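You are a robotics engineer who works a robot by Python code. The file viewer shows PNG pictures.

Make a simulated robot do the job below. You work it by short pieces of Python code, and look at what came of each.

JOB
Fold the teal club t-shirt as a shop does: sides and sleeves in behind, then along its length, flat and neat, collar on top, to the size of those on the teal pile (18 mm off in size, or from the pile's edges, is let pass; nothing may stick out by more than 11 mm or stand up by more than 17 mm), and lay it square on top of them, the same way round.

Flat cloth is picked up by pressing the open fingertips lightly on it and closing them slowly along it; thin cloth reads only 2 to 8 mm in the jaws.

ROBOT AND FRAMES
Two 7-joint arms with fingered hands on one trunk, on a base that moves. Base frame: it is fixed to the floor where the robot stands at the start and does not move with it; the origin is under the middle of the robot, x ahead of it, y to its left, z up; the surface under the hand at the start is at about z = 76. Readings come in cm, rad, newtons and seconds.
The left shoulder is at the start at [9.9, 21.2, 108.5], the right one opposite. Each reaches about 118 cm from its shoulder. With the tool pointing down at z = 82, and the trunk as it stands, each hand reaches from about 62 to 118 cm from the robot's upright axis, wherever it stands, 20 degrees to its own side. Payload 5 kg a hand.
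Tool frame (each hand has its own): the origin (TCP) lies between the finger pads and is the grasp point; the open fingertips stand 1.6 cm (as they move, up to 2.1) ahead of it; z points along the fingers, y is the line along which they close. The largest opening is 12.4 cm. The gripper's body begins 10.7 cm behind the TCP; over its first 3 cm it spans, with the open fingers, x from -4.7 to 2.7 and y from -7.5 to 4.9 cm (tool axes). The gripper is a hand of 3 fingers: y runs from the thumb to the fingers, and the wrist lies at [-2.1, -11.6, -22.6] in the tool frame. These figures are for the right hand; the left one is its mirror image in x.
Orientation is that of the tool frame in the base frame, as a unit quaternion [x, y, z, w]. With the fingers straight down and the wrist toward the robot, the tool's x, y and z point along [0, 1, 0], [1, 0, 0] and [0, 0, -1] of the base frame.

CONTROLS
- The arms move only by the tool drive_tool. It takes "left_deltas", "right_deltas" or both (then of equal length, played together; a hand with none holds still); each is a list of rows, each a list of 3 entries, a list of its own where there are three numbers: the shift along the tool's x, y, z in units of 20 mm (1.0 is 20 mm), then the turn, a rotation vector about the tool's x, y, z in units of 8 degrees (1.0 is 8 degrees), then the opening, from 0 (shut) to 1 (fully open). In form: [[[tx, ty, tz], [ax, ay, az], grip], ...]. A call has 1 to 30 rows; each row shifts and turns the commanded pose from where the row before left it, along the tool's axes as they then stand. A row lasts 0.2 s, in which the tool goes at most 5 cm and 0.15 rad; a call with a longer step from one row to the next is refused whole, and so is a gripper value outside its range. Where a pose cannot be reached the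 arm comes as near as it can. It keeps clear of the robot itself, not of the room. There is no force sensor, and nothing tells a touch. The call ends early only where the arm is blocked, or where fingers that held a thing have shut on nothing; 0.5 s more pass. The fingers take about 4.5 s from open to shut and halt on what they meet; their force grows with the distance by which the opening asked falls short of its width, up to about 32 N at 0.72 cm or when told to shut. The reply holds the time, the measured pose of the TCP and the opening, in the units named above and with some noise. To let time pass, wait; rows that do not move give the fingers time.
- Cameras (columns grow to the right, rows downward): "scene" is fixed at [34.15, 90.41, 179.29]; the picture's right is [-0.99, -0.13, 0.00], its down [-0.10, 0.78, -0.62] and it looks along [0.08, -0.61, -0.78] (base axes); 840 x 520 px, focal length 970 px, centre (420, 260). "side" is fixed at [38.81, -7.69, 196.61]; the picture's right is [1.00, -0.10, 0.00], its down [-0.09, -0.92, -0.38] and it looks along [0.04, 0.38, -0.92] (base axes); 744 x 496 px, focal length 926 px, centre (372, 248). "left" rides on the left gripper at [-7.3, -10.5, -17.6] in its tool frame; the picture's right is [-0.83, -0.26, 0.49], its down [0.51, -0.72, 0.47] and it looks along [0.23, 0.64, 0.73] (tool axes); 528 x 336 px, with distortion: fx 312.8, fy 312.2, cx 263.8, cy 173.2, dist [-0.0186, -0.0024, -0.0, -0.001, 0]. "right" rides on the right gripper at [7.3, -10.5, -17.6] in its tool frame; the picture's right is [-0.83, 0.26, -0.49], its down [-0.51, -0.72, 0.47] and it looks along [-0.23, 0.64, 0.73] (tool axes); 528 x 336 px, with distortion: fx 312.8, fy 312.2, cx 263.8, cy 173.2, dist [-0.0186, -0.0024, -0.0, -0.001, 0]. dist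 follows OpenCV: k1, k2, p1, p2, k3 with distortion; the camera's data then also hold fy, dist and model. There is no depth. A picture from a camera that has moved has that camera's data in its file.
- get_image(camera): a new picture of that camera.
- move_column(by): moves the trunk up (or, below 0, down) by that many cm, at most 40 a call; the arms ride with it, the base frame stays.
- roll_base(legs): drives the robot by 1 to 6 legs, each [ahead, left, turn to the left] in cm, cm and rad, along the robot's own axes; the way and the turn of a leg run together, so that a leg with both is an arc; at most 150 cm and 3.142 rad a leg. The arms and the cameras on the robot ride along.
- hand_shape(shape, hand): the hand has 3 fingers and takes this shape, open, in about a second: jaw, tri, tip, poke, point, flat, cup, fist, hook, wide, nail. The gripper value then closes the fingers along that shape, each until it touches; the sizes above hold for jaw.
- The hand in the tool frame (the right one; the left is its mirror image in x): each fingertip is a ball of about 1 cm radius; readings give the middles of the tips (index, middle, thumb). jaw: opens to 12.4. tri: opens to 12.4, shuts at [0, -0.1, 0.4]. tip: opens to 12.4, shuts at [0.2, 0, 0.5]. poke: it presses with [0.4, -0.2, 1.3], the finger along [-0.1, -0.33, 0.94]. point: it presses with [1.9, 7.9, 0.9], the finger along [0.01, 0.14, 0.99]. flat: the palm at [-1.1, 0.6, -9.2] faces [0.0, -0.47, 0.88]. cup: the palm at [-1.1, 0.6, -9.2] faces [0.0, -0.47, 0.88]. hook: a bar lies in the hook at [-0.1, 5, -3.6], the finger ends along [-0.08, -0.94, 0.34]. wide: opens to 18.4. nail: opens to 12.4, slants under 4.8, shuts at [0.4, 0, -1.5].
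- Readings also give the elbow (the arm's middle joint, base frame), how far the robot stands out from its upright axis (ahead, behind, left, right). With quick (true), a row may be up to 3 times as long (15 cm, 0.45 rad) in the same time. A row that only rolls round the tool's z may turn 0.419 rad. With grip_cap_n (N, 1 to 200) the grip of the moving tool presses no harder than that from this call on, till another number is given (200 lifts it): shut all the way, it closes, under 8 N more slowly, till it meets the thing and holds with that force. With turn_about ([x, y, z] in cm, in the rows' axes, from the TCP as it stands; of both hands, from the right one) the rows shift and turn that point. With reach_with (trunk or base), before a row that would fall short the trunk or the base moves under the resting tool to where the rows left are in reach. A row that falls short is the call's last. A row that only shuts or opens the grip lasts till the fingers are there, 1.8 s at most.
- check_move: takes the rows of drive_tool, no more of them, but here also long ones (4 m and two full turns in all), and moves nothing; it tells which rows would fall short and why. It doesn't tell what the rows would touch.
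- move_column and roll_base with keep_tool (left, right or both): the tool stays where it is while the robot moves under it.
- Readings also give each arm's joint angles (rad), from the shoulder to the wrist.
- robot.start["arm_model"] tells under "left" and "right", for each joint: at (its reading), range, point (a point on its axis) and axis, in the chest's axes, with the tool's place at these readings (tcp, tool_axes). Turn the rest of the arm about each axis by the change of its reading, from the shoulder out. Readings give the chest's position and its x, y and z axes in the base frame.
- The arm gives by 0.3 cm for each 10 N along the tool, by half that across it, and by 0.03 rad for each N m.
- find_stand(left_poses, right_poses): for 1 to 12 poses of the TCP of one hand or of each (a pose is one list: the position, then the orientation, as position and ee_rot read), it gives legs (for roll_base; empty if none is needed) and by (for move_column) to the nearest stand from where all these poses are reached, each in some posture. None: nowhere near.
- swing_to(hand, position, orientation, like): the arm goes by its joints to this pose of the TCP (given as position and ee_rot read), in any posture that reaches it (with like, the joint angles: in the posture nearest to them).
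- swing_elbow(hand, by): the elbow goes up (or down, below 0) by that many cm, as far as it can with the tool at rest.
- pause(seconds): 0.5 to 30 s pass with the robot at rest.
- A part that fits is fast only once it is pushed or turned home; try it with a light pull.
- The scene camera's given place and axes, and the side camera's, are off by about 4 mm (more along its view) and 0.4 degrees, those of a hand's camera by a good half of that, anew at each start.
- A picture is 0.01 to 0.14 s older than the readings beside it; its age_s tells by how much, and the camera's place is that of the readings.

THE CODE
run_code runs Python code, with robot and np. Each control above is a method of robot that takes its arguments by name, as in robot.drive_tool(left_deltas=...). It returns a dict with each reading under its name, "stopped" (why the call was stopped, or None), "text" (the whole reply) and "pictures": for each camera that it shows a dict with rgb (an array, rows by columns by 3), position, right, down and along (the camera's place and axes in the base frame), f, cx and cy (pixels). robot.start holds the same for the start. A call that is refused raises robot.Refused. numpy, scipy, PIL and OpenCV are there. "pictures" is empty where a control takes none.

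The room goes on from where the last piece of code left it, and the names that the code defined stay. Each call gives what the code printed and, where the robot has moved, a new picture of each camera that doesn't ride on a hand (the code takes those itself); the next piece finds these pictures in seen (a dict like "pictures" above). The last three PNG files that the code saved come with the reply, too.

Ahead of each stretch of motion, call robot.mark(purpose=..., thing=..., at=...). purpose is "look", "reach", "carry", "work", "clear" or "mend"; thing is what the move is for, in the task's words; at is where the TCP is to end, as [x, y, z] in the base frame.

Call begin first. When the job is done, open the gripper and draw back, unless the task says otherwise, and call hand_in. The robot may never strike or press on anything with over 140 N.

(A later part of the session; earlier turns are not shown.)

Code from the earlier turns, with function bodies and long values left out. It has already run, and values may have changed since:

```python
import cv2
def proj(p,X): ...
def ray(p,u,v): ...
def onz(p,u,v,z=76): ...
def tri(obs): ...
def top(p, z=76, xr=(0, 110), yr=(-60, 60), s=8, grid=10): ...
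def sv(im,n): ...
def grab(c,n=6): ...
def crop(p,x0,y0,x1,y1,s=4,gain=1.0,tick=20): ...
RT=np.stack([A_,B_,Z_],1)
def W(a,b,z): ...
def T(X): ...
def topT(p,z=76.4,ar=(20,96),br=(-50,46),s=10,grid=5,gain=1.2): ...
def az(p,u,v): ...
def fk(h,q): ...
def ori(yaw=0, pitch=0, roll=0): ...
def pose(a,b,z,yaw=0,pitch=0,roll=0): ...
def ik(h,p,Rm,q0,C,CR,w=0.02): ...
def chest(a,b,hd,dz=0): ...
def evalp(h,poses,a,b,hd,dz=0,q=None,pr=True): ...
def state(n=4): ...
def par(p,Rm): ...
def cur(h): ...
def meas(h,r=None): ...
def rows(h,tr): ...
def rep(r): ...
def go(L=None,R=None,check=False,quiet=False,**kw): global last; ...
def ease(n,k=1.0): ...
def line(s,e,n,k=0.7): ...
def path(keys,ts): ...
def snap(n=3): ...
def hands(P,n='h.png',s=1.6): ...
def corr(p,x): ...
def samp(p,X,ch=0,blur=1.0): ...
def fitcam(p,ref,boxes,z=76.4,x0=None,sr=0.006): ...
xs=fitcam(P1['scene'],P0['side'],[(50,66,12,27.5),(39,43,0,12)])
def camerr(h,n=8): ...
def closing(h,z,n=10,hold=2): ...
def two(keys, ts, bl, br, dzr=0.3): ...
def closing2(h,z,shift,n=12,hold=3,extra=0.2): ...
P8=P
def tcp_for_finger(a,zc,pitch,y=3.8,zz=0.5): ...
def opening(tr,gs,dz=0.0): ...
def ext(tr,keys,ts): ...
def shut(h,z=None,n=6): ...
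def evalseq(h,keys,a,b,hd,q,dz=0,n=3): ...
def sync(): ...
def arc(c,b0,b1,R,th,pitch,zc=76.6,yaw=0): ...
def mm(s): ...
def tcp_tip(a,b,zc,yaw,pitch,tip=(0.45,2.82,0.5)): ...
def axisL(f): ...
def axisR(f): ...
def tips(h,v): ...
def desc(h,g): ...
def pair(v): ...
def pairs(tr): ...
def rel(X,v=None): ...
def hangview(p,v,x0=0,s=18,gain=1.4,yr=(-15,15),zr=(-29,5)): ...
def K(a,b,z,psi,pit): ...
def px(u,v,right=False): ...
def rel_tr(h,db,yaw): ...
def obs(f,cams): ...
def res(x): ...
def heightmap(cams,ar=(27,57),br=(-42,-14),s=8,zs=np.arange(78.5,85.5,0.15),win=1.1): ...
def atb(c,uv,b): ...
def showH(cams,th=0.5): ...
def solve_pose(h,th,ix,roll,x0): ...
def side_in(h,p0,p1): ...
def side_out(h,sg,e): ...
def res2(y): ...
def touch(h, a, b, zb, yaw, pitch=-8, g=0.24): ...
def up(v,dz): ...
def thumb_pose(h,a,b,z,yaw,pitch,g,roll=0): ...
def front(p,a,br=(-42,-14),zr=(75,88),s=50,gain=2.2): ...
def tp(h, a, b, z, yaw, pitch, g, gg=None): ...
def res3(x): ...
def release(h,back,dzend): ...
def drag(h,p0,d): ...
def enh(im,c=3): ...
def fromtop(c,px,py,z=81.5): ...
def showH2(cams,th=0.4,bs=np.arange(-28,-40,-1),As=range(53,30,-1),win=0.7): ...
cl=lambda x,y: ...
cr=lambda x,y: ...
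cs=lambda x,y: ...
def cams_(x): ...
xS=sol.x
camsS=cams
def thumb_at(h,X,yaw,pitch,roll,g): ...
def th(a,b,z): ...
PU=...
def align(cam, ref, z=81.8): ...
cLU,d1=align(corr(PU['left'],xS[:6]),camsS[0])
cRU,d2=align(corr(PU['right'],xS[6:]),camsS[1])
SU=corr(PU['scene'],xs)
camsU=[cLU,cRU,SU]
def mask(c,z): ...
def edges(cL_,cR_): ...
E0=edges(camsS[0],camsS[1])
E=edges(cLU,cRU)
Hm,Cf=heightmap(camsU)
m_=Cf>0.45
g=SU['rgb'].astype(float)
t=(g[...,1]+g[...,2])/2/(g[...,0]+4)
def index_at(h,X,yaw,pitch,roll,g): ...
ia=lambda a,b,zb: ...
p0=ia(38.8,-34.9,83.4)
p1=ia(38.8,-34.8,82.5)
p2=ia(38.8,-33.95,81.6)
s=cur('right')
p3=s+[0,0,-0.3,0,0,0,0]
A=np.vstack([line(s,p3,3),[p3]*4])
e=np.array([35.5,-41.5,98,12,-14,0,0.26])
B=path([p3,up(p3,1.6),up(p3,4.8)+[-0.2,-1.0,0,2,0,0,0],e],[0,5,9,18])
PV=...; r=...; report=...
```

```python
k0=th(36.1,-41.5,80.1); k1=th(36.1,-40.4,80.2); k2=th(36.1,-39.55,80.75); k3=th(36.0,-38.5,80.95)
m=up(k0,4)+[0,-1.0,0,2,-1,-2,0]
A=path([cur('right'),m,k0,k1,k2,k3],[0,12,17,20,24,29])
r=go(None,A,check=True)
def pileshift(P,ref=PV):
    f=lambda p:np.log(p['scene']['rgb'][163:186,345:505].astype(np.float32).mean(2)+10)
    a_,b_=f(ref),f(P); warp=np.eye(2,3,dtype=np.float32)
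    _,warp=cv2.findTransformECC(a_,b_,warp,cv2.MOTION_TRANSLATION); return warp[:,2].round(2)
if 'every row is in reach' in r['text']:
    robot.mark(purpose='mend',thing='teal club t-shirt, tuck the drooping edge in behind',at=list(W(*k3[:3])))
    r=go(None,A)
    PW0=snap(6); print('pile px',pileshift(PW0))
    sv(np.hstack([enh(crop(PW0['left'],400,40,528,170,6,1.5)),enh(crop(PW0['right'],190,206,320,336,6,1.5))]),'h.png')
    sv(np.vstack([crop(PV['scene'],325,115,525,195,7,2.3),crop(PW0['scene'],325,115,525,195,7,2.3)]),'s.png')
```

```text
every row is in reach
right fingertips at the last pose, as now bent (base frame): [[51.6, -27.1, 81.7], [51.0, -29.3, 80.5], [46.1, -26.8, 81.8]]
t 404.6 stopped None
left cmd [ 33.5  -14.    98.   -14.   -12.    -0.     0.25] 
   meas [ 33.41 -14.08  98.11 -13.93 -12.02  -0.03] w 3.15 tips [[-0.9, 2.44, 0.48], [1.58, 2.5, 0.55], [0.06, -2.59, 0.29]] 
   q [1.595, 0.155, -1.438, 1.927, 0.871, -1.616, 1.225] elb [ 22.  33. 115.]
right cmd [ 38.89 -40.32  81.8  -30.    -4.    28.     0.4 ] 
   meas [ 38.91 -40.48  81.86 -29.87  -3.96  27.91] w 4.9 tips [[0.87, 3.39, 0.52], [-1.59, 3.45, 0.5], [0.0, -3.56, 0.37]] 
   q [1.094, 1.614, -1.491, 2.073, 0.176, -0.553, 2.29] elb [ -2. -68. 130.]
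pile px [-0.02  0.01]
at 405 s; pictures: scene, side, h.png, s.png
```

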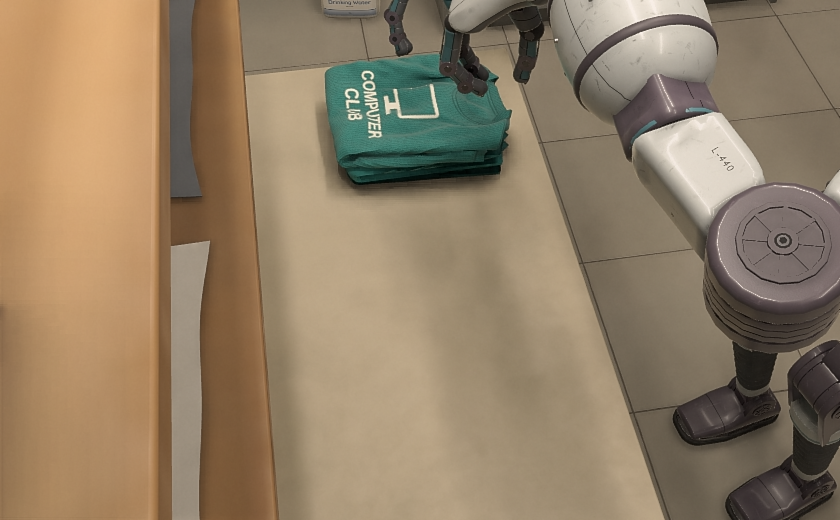

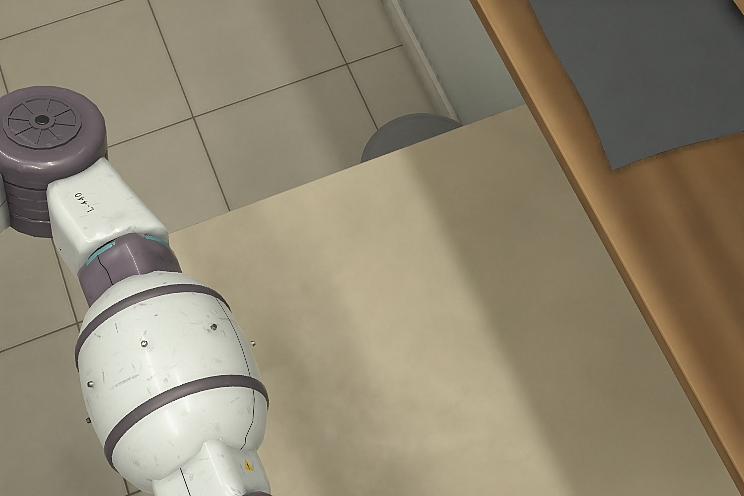

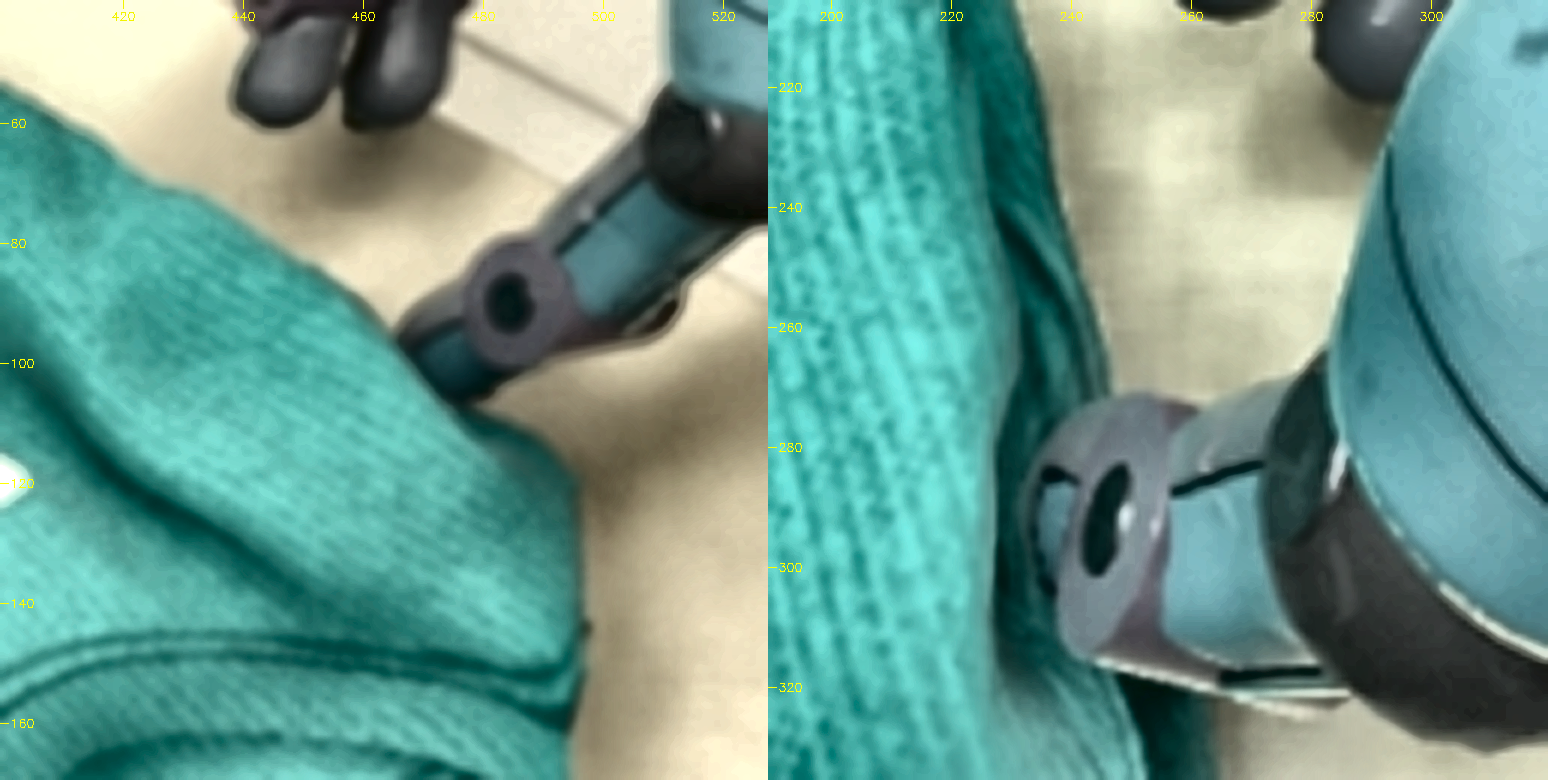

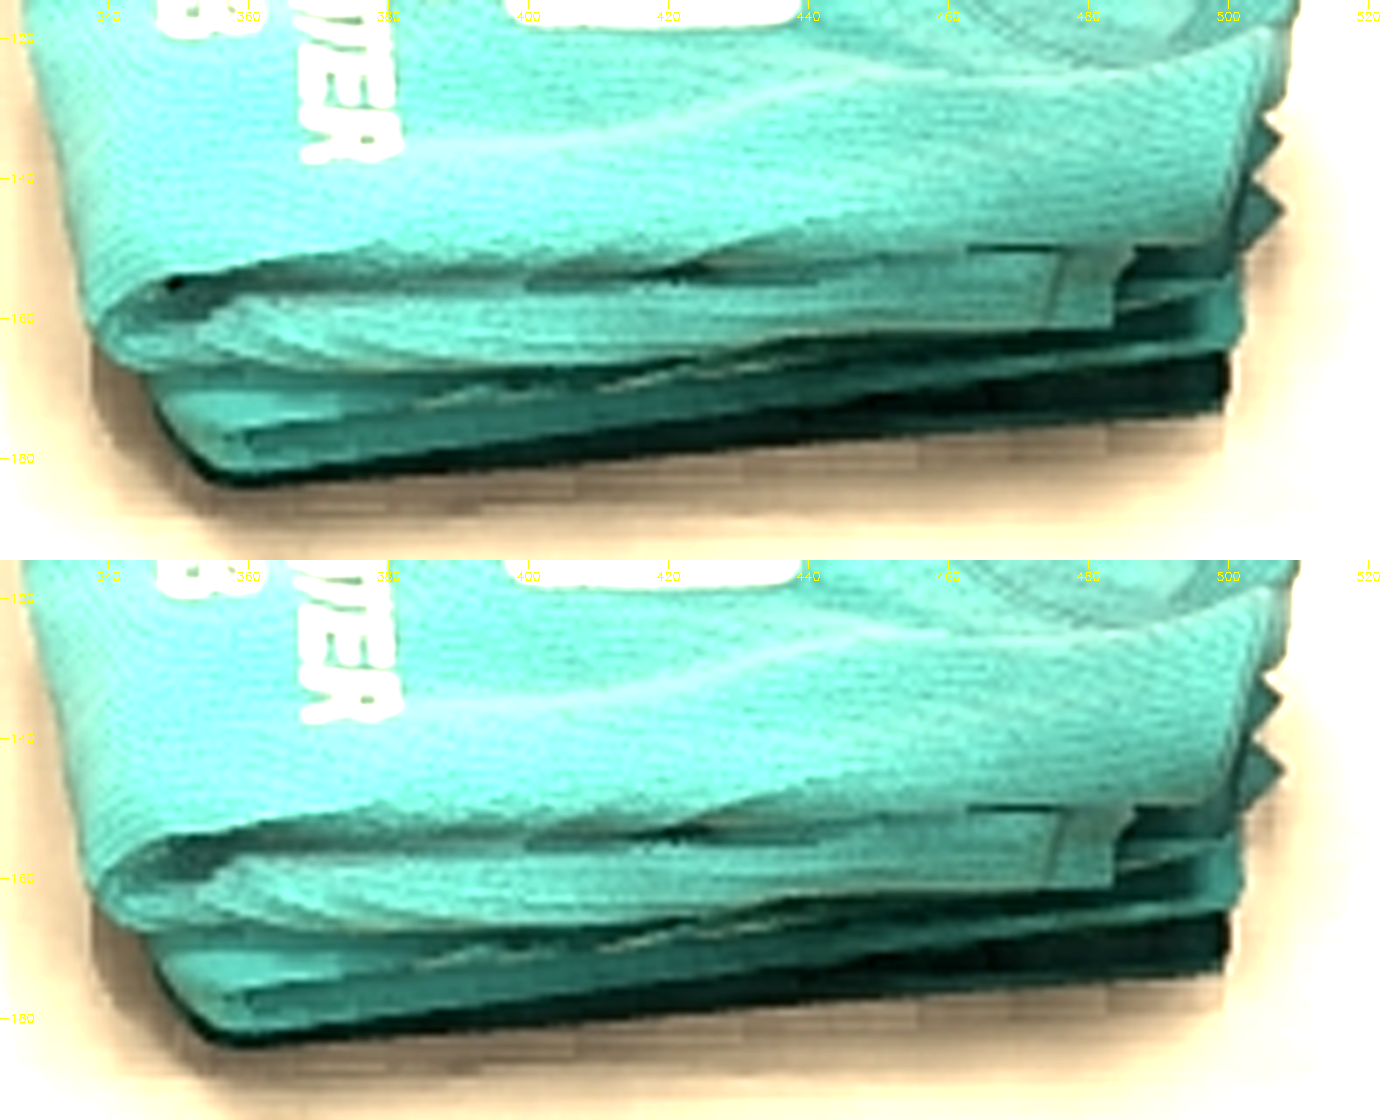

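```python
k4=th(35.95,-37.45,81.0)
A=np.vstack([line(cur('right'),k4,7),[k4]*3])
e=np.array([35.5,-41.5,98,12,-14,0,0.4])
B=path([k4,k4+[0,-0.7,0.8,0,0,0,0],k4+[-0.1,-2.4,2.6,0,0,0,0],k4+[-1.2,-4.2,8,14,-3,-10,0],e],[0,5,9,15,24])
r=go(None,A,check=True)
if 'every row is in reach' in r['text']:
    r=go(None,A,quiet=True)
    PW1=snap(4); print('pile px',pileshift(PW1))
    r=go(None,B,check=True)
    if 'every row is in reach' in r['text']:
        robot.mark(purpose='clear',thing='teal club t-shirt, hand off it',at=list(W(*e[:3])))
        r=go(None,B,quiet=True)
        PW=snap(10); print('pile px',pileshift(PW))
        sv(np.hstack([crop(PW['left'],330,20,520,200,4,1.5),crop(PW['right'],95,100,285,280,4,1.5)]),'h.png')
        sv(np.vstack([crop(PV['scene'],315,35,525,195,4,1.7),crop(PW['scene'],315,35,525,195,4,1.7)]),'s.png')
        camsW=report(PW)
```

```text
every row is in reach
right fingertips at the last pose, as now bent (base frame): [[52.0, -26.3, 81.7], [51.5, -28.5, 80.5], [45.0, -25.6, 81.9]]
pile px [-0.02  0.01]
every row is in reach
right fingertips at the last pose, as now bent (base frame): [[48.2, -27.3, 96.8], [49.5, -29.4, 96.8], [42.8, -31.3, 98.5]]
pile px [-0.03  0.01]
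(-0.03, -0.03) (0.03, 0.0)
[-37.5 -37.9 -38.9 -39.  -39.  -39.1 -39.  -38.9 -38.8 -38.7 -38.8 -38.8 -38.8 -38.5 -38.3 -38.4 -38.5 -38.4 -38.3 -38.3 -38.3 -38.2 -38.2 -38.1]
left max/median -17.15 -17.39 right -39.1 -38.5
       -31   -32   -33   -34   -35   -36   -37   -38   -39
  48  81.2  81.4  81.5  81.8  82.4  82.6  80.9  80.8  80.8
  47  81.2  81.4  81.5  82.0  82.4  82.6  80.9  80.9  80.9
  46  81.4  81.5  81.7  82.1  82.6     .  81.1  81.1  81.1
  45  81.7  81.7  81.7  81.7  83.0     .  81.5  81.4  81.4
  44  81.7  81.7  81.7  81.7  83.2  82.6  81.7  80.6  80.6
  43  81.7  81.7  81.7  81.8  83.3  83.2  80.3  80.5  80.5
  42  81.7  81.7  81.7  82.4  83.2     .  80.6  80.6  80.8
  41  81.8  81.7  81.8  82.6  82.9     .     .  80.9  80.9
  40  81.8  81.8  82.0  82.6  82.7     .     .  81.1  81.1
  39  82.0  82.0  82.3  82.6  82.7     .     .  81.1  81.1
  38  82.0  82.1  82.4  82.4  82.7     .     .  81.1  81.1
  37  82.1  82.3  82.3  82.4  82.6     .  81.8  81.5  81.1
  36  81.5  82.1  82.3  82.3  82.4     .  82.1  82.1     .
  35  81.1  81.2  82.0  82.1  82.3  82.3  82.1  82.1  79.4
  34  80.6  80.8  81.1  82.0  82.0     .     .  79.4  79.4
358 61.6 [array([ 49.6, -37. ,  83.1]), array([ 49.6, -37.7,  82.5])]
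366 61.9 [array([ 48.4, -37. ,  82.9]), array([ 48.3, -37.7,  82.3])]
374 61.5 [array([ 47.2, -37. ,  82.8]), array([ 47.1, -37.7,  82.2])]
382 60.0 [array([ 46., -37.,  83.]), array([ 45.9, -37.7,  82.4])]
390 60.4 [array([ 44.7, -37. ,  82.7]), array([ 44.7, -37.7,  82.1])]
398 61.3 [array([ 43.5, -37. ,  82.4]), array([ 43.4, -37.7,  81.8])]
406 58.2 [array([ 42.3, -37. ,  82.8]), array([ 42.2, -37.7,  82.2])]
414 55.6 [array([ 41. , -37. ,  83.2]), array([ 40.9, -37.7,  82.6])]
422 54.0 [array([ 39.8, -37. ,  83.3]), array([ 39.7, -37.7,  82.7])]
430 53.4 [array([ 38.6, -37. ,  83.3]), array([ 38.5, -37.7,  82.7])]
438 53.6 [array([ 37.3, -37. ,  83.1]), array([ 37.2, -37.7,  82.5])]
at 412 s; pictures: scene, side, h.png, s.png, t.png
```

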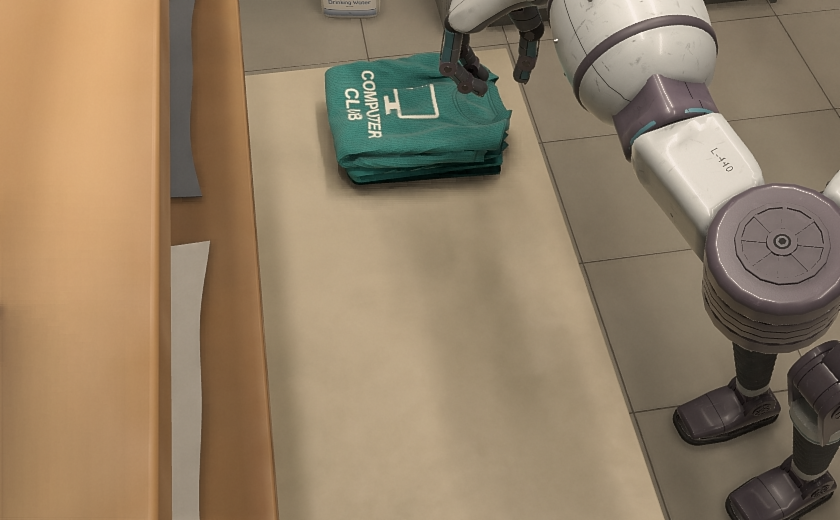

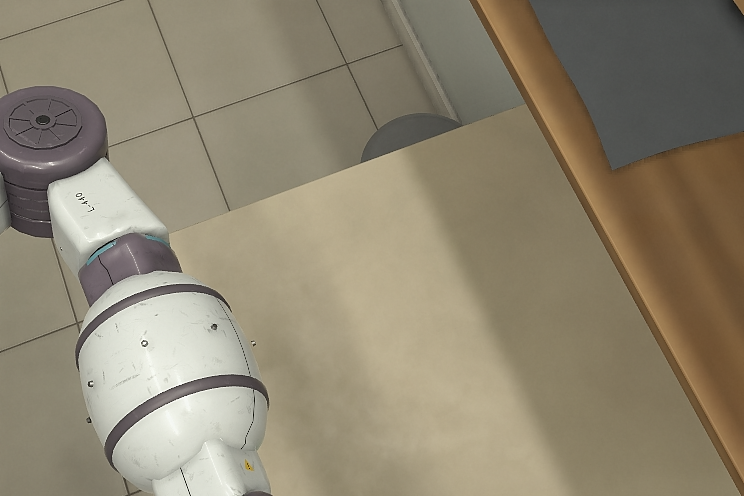

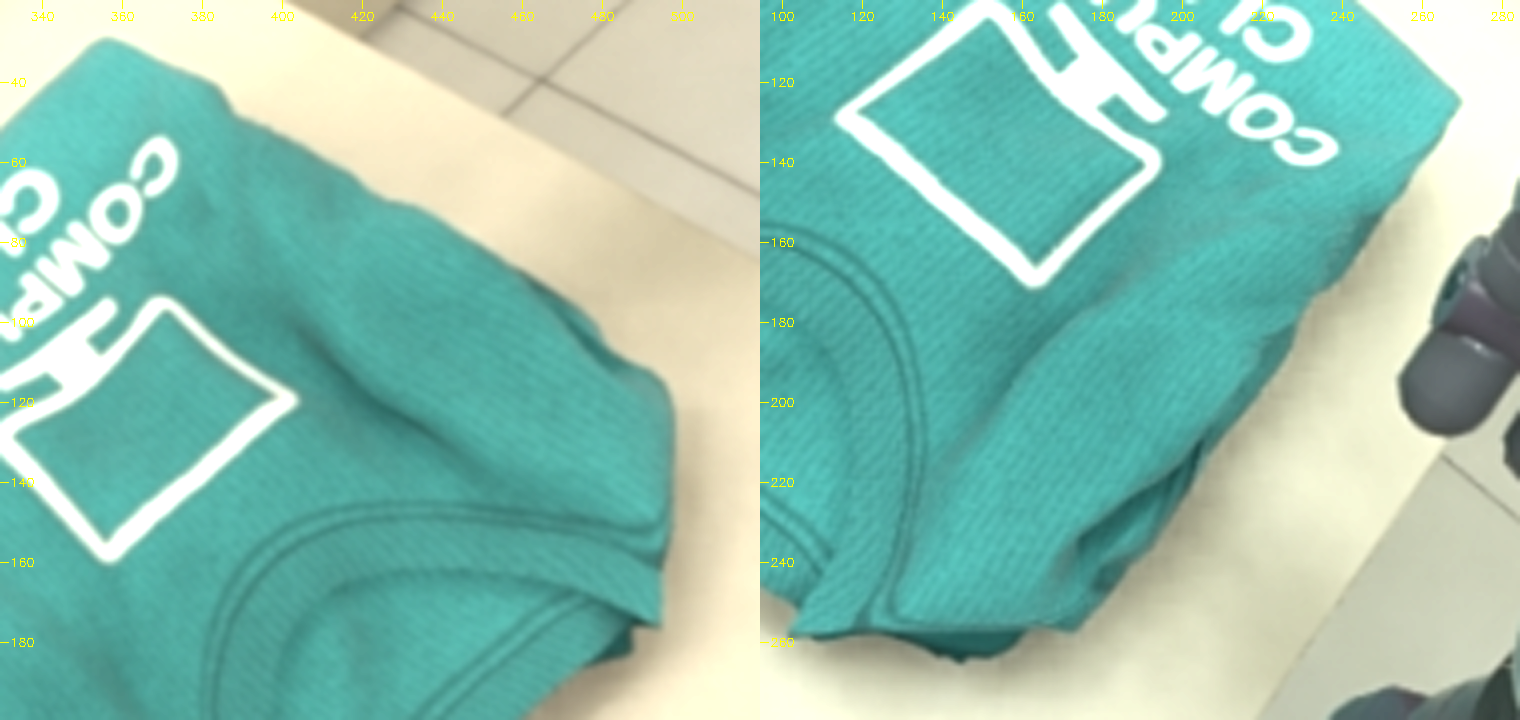

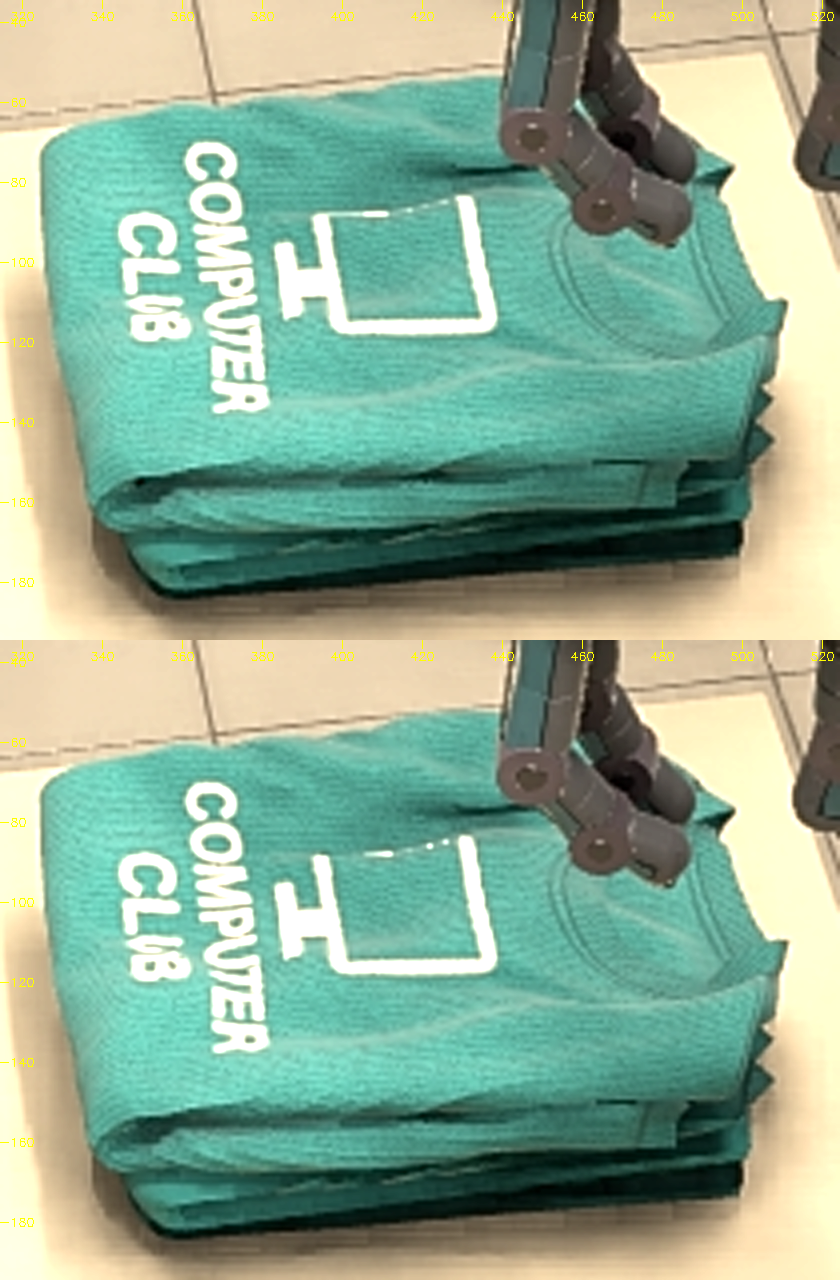

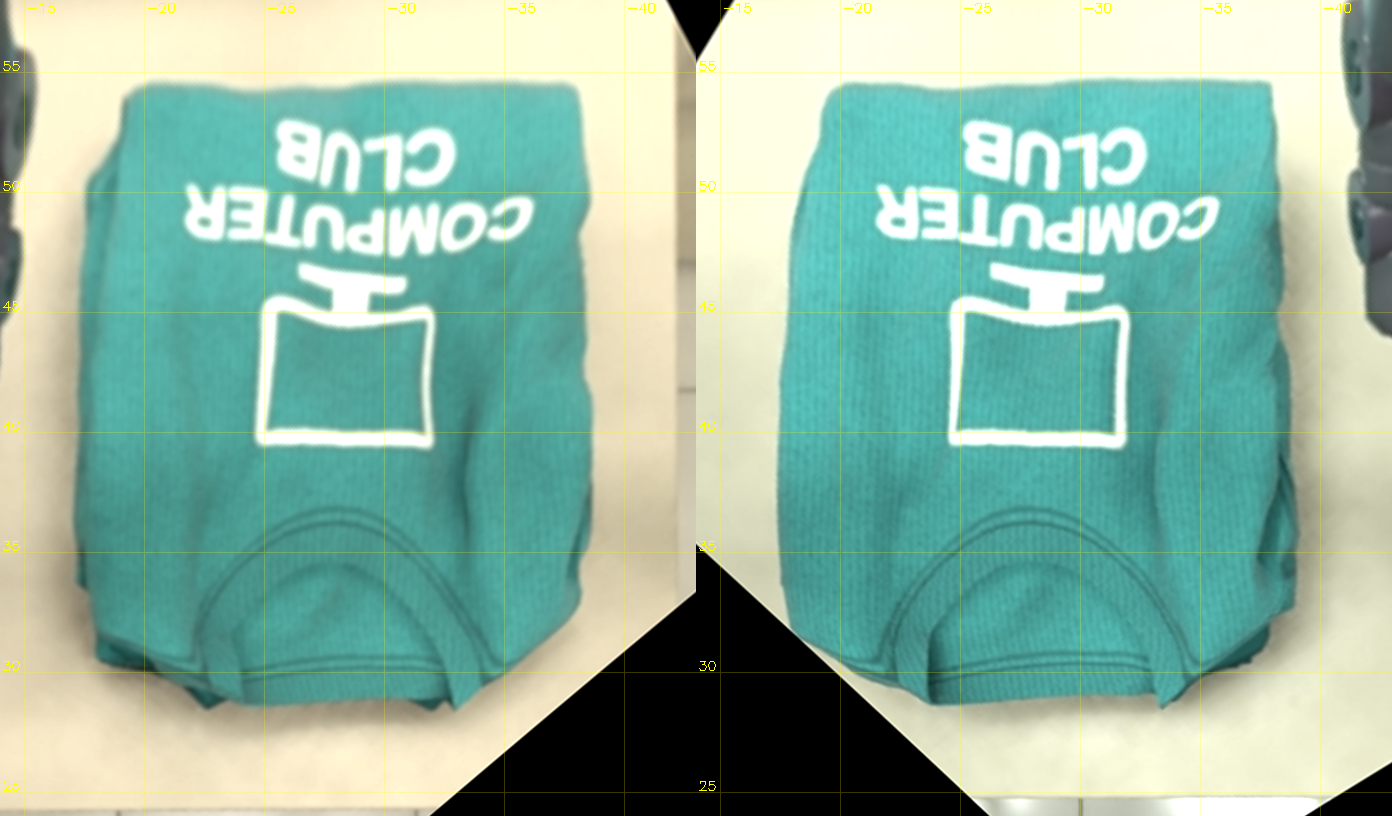

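```python
Q=snap(30)
cL,_=align(corr(Q['left'],xS[:6]),camsS[0]); cR,_=align(corr(Q['right'],xS[6:]),camsS[1]); cS=corr(Q['scene'],xs)
def hm2(cams,ar=(29,56),br=(-41,-16),s=16,zs=np.arange(80,84.6,0.1),win=0.55,lo=0.06,hi=0.35):
    sc=[]
    for z in zs:
        ims=[];ms=[]
        for c in cams:
            im=topT(c,z,ar,br,s,0,1.0).astype(np.float32); m=((im[...,1]+im[...,2])/2/(im[...,0]+4)>1.45).astype(np.float32)
            m=cv2.erode(m,np.ones((5,5),np.uint8))
            g=np.log(im[...,1]+8); G=lambda x,sg:cv2.GaussianBlur(x*m,(0,0),sg*s)/(cv2.GaussianBlur(m,(0,0),sg*s)+1e-4)
            ims.append((G(g,lo)-G(g,hi))*m); ms.append(m)
        B=lambda x:cv2.GaussianBlur(x,(0,0),win*s); t=0;n=0
        for i in range(len(ims)):
            for j in range(i):
                mm=ms[i]*ms[j]; t=t+B(ims[i]*ims[j])/np.sqrt(B(ims[i]**2*mm)*B(ims[j]**2*mm)+1e-12)*(B(mm)>0.4); n+=1
        sc.append(t/n)
    sc=np.array(sc); return zs[sc.argmax(0)],sc.max(0)
Hm,Cf=hm2([cL,cR])
print('     '+' '.join('%5.1f'%b for b in np.arange(-32,-38.6,-0.5)))
for a in range(52,33,-1): print('%4d '%a+' '.join(('%5.1f'%Hm[int((56-a)*16),int((-16-b)*16)] if Cf[int((56-a)*16),int((-16-b)*16)]>0.5 else '    .') for b in np.arange(-32,-38.6,-0.5)))
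v=np.clip((Hm-80)/4.5,0,1); im=cv2.applyColorMap((v*255).astype(np.uint8),cv2.COLORMAP_JET)[...,::-1].copy(); im[Cf<0.5]=0
sv(cv2.resize(im,None,fx=2,fy=2,interpolation=cv2.INTER_NEAREST),'hm.png')
sv(enh(crop(Q['scene'],345,40,450,100,12,1.7)),'s.png')
print(np.median(Hm[Cf>0.5]))
```

```text
-32.0 -32.5 -33.0 -33.5 -34.0 -34.5 -35.0 -35.5 -36.0 -36.5 -37.0 -37.5 -38.0 -38.5
  52     .  82.1  81.9  81.9  81.9  81.9  82.0  82.0  82.0  82.1  82.2  82.2     .     .
  51     .     .  81.8  81.8  81.8  81.8  81.9  82.0  82.0  82.1     .     .     .     .
  50     .  81.7  81.8  81.8  81.8  81.8  81.8  82.0     .     .     .     .     .     .
  49     .     .     .     .     .     .  82.8  82.6  82.8  82.8     .     .  81.9     .
  48     .     .     .     .     .     .     .     .  82.9     .     .     .     .     .
  47  81.5  81.6  81.9  82.1  82.8  82.8  82.8  82.9  82.9     .     .     .     .     .
  46  81.6  81.6  81.8  82.1  82.7  82.8  82.9  82.9  83.0  83.1     .     .     .     .
  45  81.8  81.8  81.9  82.1  82.7  82.9  83.0  83.1  83.2  83.3     .     .     .     .
  44     .  81.7     .     .  83.1  83.2  83.3  83.3  83.3  83.2  82.7  82.5     .     .
  43  81.5  81.6  81.7     .  83.4  83.4  83.4  83.3  83.2  82.9  82.7  82.7     .     .
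  42  81.6  81.7  82.2  82.4  83.2  83.3  83.3  83.2  83.0  82.9  82.9  82.8     .     .
  41  81.8  82.5  82.4  82.4  82.4  83.1  83.2  83.1  83.0  83.0  83.0  83.0     .     .
  40  82.2  82.3  82.4  82.4  82.5  82.6  82.8  82.8  83.0  83.1  83.1  83.1     .     .
  39  82.3  82.3  82.4  82.4  82.5  82.7  82.6  82.6  82.8  83.1  83.1     .     .  81.4
  38  82.1  82.2  82.2  82.2  82.3  82.6  82.6  82.6  82.7  82.9     .     .     .     .
  37  82.0  82.1  82.2  82.2  82.2  82.6  82.6  82.6  82.7  82.6  82.2  82.2  82.2     .
  36  81.9  82.1  82.2  82.2  82.2  82.4  82.6  82.6  82.6  82.5  82.4  82.4  82.3     .
  35  81.0  81.0  81.9  81.9  81.9  82.3  82.4  82.4  82.5  82.4  82.4  82.4     .     .
  34  80.8  80.8  80.8  80.9  81.8  82.1  82.2  82.3  82.4  82.3  82.3  82.3     .     .
81.99999999999989
at 412 s; pictures: hm.png, s.png
```

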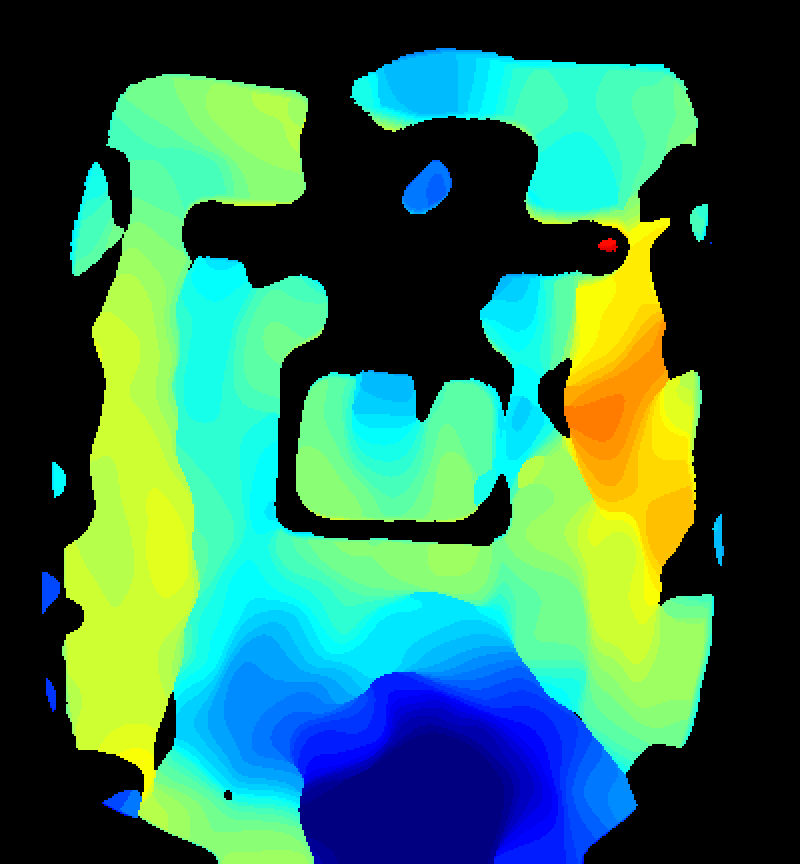

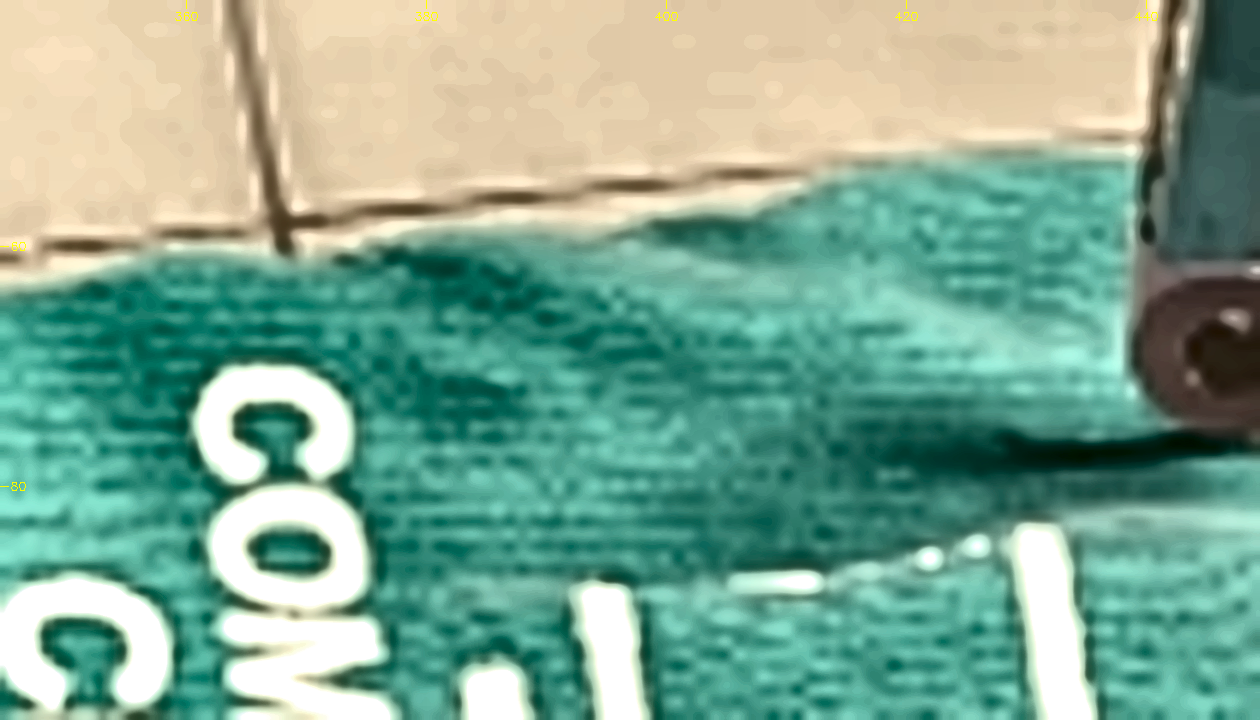

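```python
ia=lambda a,b,zb:index_at('right',(a,b,zb+1.6),8,-9,0,0.19)
p0=ia(42.7,-34.15,83.6); p1=ia(42.7,-34.25,82.8); p2=ia(42.7,-34.85,81.7); p3=ia(42.7,-34.85,81.15)
print(p3.round(2)); print(np.round(tips('right',p3),1))
A=path([cur('right'),up(p0,3.0)+[-0.3,-0.5,0,0.5,-0.5,0,0],p0,p1,p2,p3],[0,10,14,17,22,26]); A=np.vstack([A,[p3]*4])
e=np.array([35.5,-41.5,98,12,-14,0,0.4])
B=path([p3,up(p3,1.8),up(p3,5)+[-0.6,-0.9,0,1,-1,0,0.03],e],[0,5,9,18])
r=go(None,A,check=True)
if 'every row is in reach' in r['text']:
    robot.mark(purpose='mend',thing='teal club t-shirt, press its last crest flat',at=list(W(*p3[:3])))
    r=go(None,A)
    r=go(None,B,check=True)
    if 'every row is in reach' in r['text']:
        robot.mark(purpose='clear',thing='teal club t-shirt, hand off it',at=list(W(*e[:3])))
        r=go(None,B,quiet=True)
        PX=snap(24); print('pile px',pileshift(PX))
        sv(np.hstack([crop(PX['left'],330,20,520,200,4,1.5),crop(PX['right'],95,100,285,280,4,1.5)]),'h.png')
        sv(np.vstack([crop(PW['scene'],315,35,525,195,4,1.7),crop(PX['scene'],315,35,525,195,4,1.7)]),'s.png')
        def report2(P):
            cL,_=align(corr(P['left'],xS[:6]),camsS[0]); cR,_=align(corr(P['right'],xS[6:]),camsS[1])
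            E=edges(cL,cR); print(E[:,2].round(1)); print('left max/median',E[:,1].max().round(2),np.median(E[:,1]).round(2),'right',E[:,2].min().round(2),np.median(E[:,2]).round(2))
            Hm,Cf=hm2([cL,cR]); bs=np.arange(-32,-38.6,-0.5)
            print('     '+' '.join('%5.1f'%b for b in bs))
            for a in range(51,33,-1): print('%4d '%a+' '.join(('%5.1f'%Hm[int((56-a)*16),int((-16-b)*16)] if Cf[int((56-a)*16),int((-16-b)*16)]>0.5 else '    .') for b in bs))
            print('median',np.median(Hm[Cf>0.5]))
            sv(np.hstack([topT(c,81.5,(24,58),(-43,-14),24,5,1.4) for c in (cL,cR)]),'t.png'); return cL,cR
        camsX=report2(PX)
```

```text
[ 40.77 -35.98  83.58   8.    -9.     0.     0.19]
[[ 42.7 -34.8  82.8]
 [ 43.  -37.3  82.8]
 [ 38.5 -36.3  83.4]]
every row is in reach
right fingertips at the last pose, as now bent (base frame): [[52.0, -20.7, 82.6], [53.1, -22.9, 82.6], [46.1, -24.3, 83.8]]
t 418.1 stopped None
left cmd [ 33.5  -14.    98.   -14.   -12.    -0.     0.25] 
   meas [ 33.41 -14.06  98.11 -13.93 -12.02  -0.03] w 3.15 tips [[-0.9, 2.44, 0.48], [1.58, 2.5, 0.55], [0.06, -2.59, 0.29]] 
   q [1.597, 0.155, -1.436, 1.929, 0.871, -1.618, 1.227] elb [ 22.  33. 115.]
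right cmd [ 40.77 -35.98  83.58   8.    -9.     0.     0.19] 
   meas [ 40.75 -36.13  83.62   7.95  -9.07  -0.09] w 2.33 tips [[0.86, 2.15, 0.55], [-1.59, 2.19, 0.48], [-0.02, -2.21, 0.31]] 
   q [0.934, 1.457, -1.04, 2.032, 0.866, -0.853, 0.878] elb [  3. -67. 124.]
every row is in reach
right fingertips at the last pose, as now bent (base frame): [[47.1, -27.9, 97.0], [48.4, -30.0, 97.1], [43.9, -30.7, 98.3]]
pile px [-0.03  0.  ]
[-37.5 -37.9 -38.9 -39.  -39.  -39.3 -39.3 -39.1 -38.9 -38.7 -38.8 -38.8 -38.7 -38.5 -38.4 -38.4 -38.5 -38.4 -38.4 -38.4 -38.3 -38.2 -38.2 -38.1]
left max/median -17.15 -17.4 right -39.33 -38.51
     -32.0 -32.5 -33.0 -33.5 -34.0 -34.5 -35.0 -35.5 -36.0 -36.5 -37.0 -37.5 -38.0 -38.5
  51     .     .  81.7  81.7  81.7  81.7  81.7  81.8  81.9  82.1     .     .     .     .
  50     .  81.7  81.7  81.7  81.7  81.7  81.7  81.8  81.9     .  82.7  82.8     .     .
  49     .     .     .  82.6     .  83.3     .  82.6  82.7  82.7     .     .  81.7     .
  48     .     .     .     .     .  84.4  84.4     .  82.8  82.8     .     .  80.9     .
  47  81.5  81.5  81.8  82.0  82.1  82.3  82.6  82.7  82.8  82.8     .     .     .     .
  46  81.6  81.6  81.8  82.0  82.1  82.4  82.6  82.7  82.7  82.8  82.8  82.8     .     .
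  45  81.7  81.8  81.9  82.0  82.1  82.4  82.6  82.6  82.7  82.8  82.8  82.8     .     .
  44     .  81.7  81.9  82.1  82.2  82.4  82.5  82.6  82.7  82.7  82.7  82.6  81.8     .
  43  81.7  81.7  81.7  82.1  82.2  82.2  82.4  82.6  82.7  82.6  82.5  82.3  81.9     .
  42  81.7  81.7  81.7  82.0  82.1  82.4  82.7  82.8  82.8  82.7  82.5  82.5     .     .
  41  81.7  81.5  81.6  81.9  82.3  82.8  82.9  82.9  82.9  82.9  82.9  82.9     .     .
  40  81.8  81.7  81.9  81.9  82.0  82.8  82.9  82.9  82.9  82.9  82.9  82.8  82.2     .
  39  81.9  81.9  82.0  82.0  82.0  82.7  82.8  82.7  82.6  82.7  82.8  82.8  82.8     .
  38  81.9  82.1  82.1  82.1  82.1  82.2  82.6  82.4  82.3  82.4  82.6     .     .     .
  37  81.9  82.2  82.2  82.2  82.2  82.3  82.4  82.3  82.3  82.3     .     .  81.9  81.8
  36  81.5  82.1  82.1  82.1  82.1  82.3  82.3  82.3  82.3  82.3  82.1  82.0  82.0  81.8
  35  81.2  81.2  81.3  82.0  82.1  82.2  82.2  82.2  82.2  82.3     .  81.7  81.7  81.3
  34  81.0  81.0  81.1  81.2  81.4  82.0  82.1  82.1  82.1  82.1     .     .  81.3     .
median 81.99999999999989
at 422 s; pictures: scene, side, h.png, s.png, t.png
```

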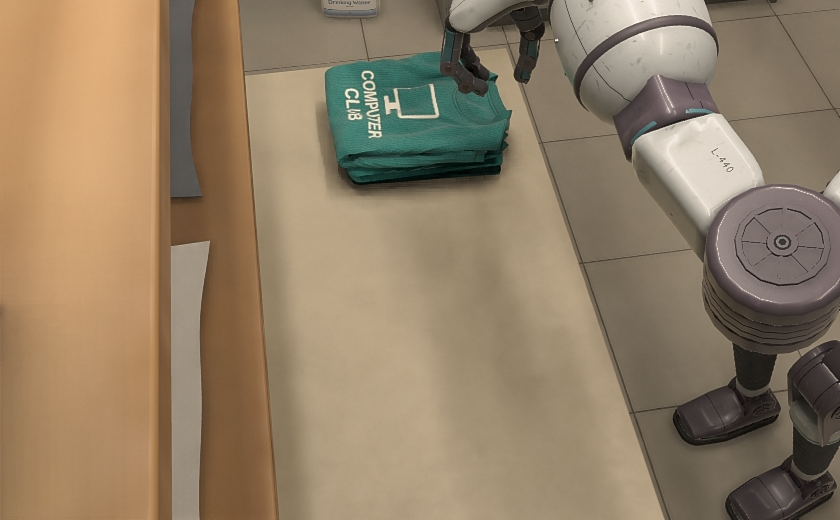

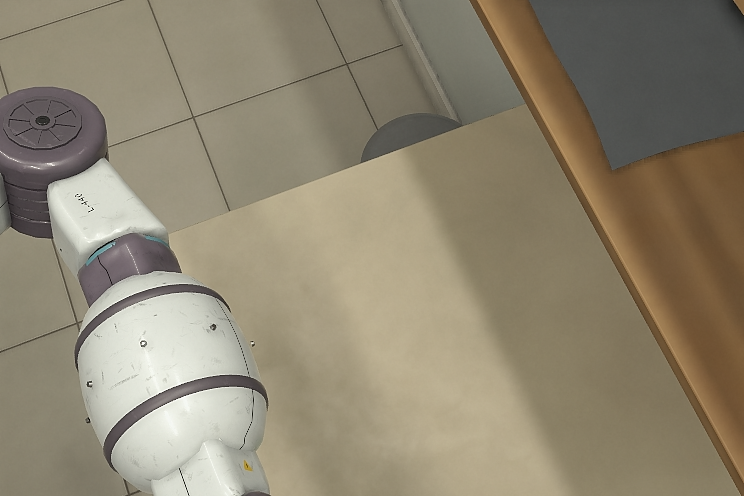

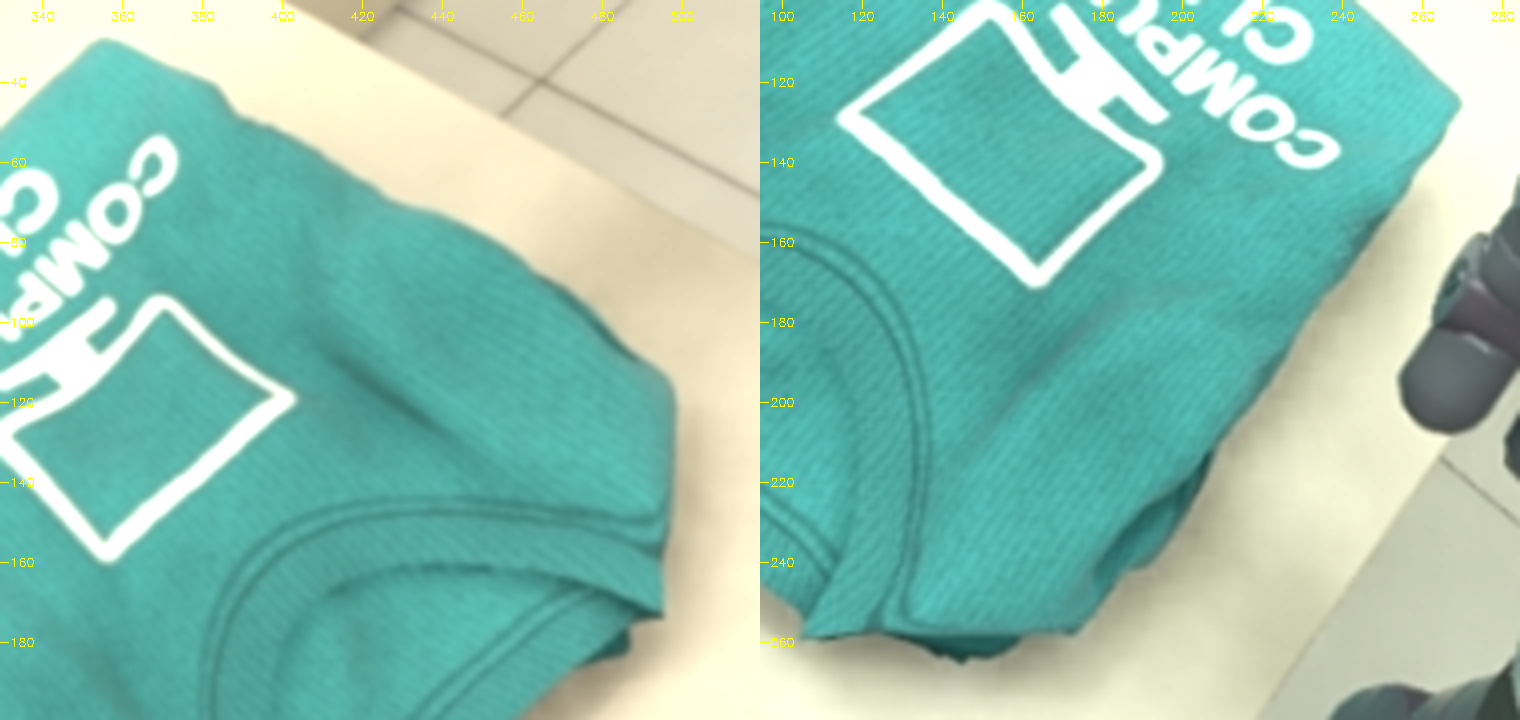

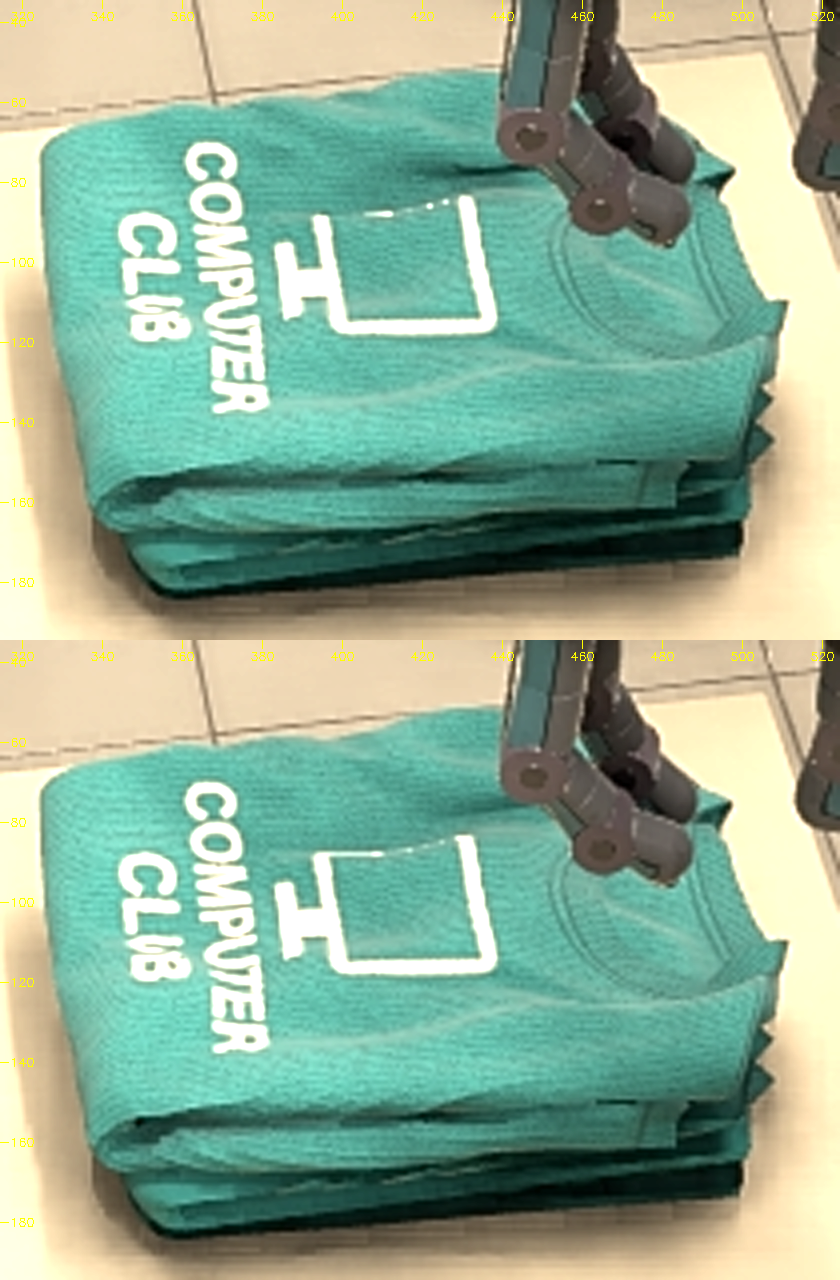

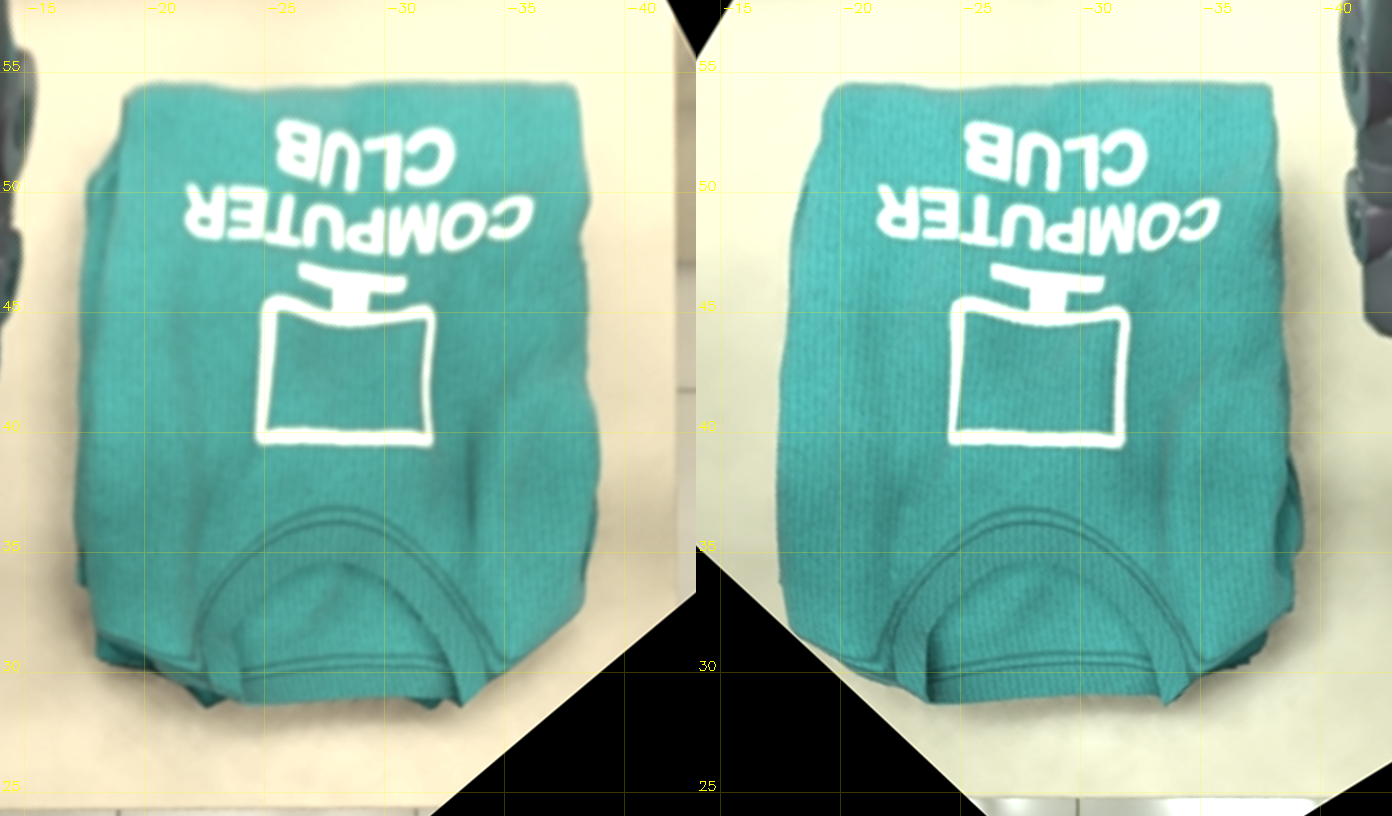

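```python
for n in ('P0','P1','P2','P3','P5','P8','P12'):
    p=globals()[n]; print(n,list(p.keys()))
ref=P8['scene'] if 'scene' in P8 else robot.start['pictures']['scene']
sv(np.vstack([crop(robot.start['pictures']['scene'],315,45,525,195,6,2.0)]),'a.png')
sv(crop(ref,315,45,525,195,6,2.0),'b.png')
sv(crop(PX['scene'],315,45,525,195,6,2.0),'c.png')
```

```text
P0 ['scene', 'side', 'left', 'right']
P1 ['scene', 'side', 'left', 'right']
P2 ['scene', 'side', 'left', 'right']
P3 ['scene', 'side', 'left', 'right']
P5 ['scene', 'side', 'left', 'right']
P8 ['scene', 'side', 'left', 'right']
P12 ['scene', 'side', 'left', 'right']
at 422 s; pictures: a.png, b.png, c.png
```

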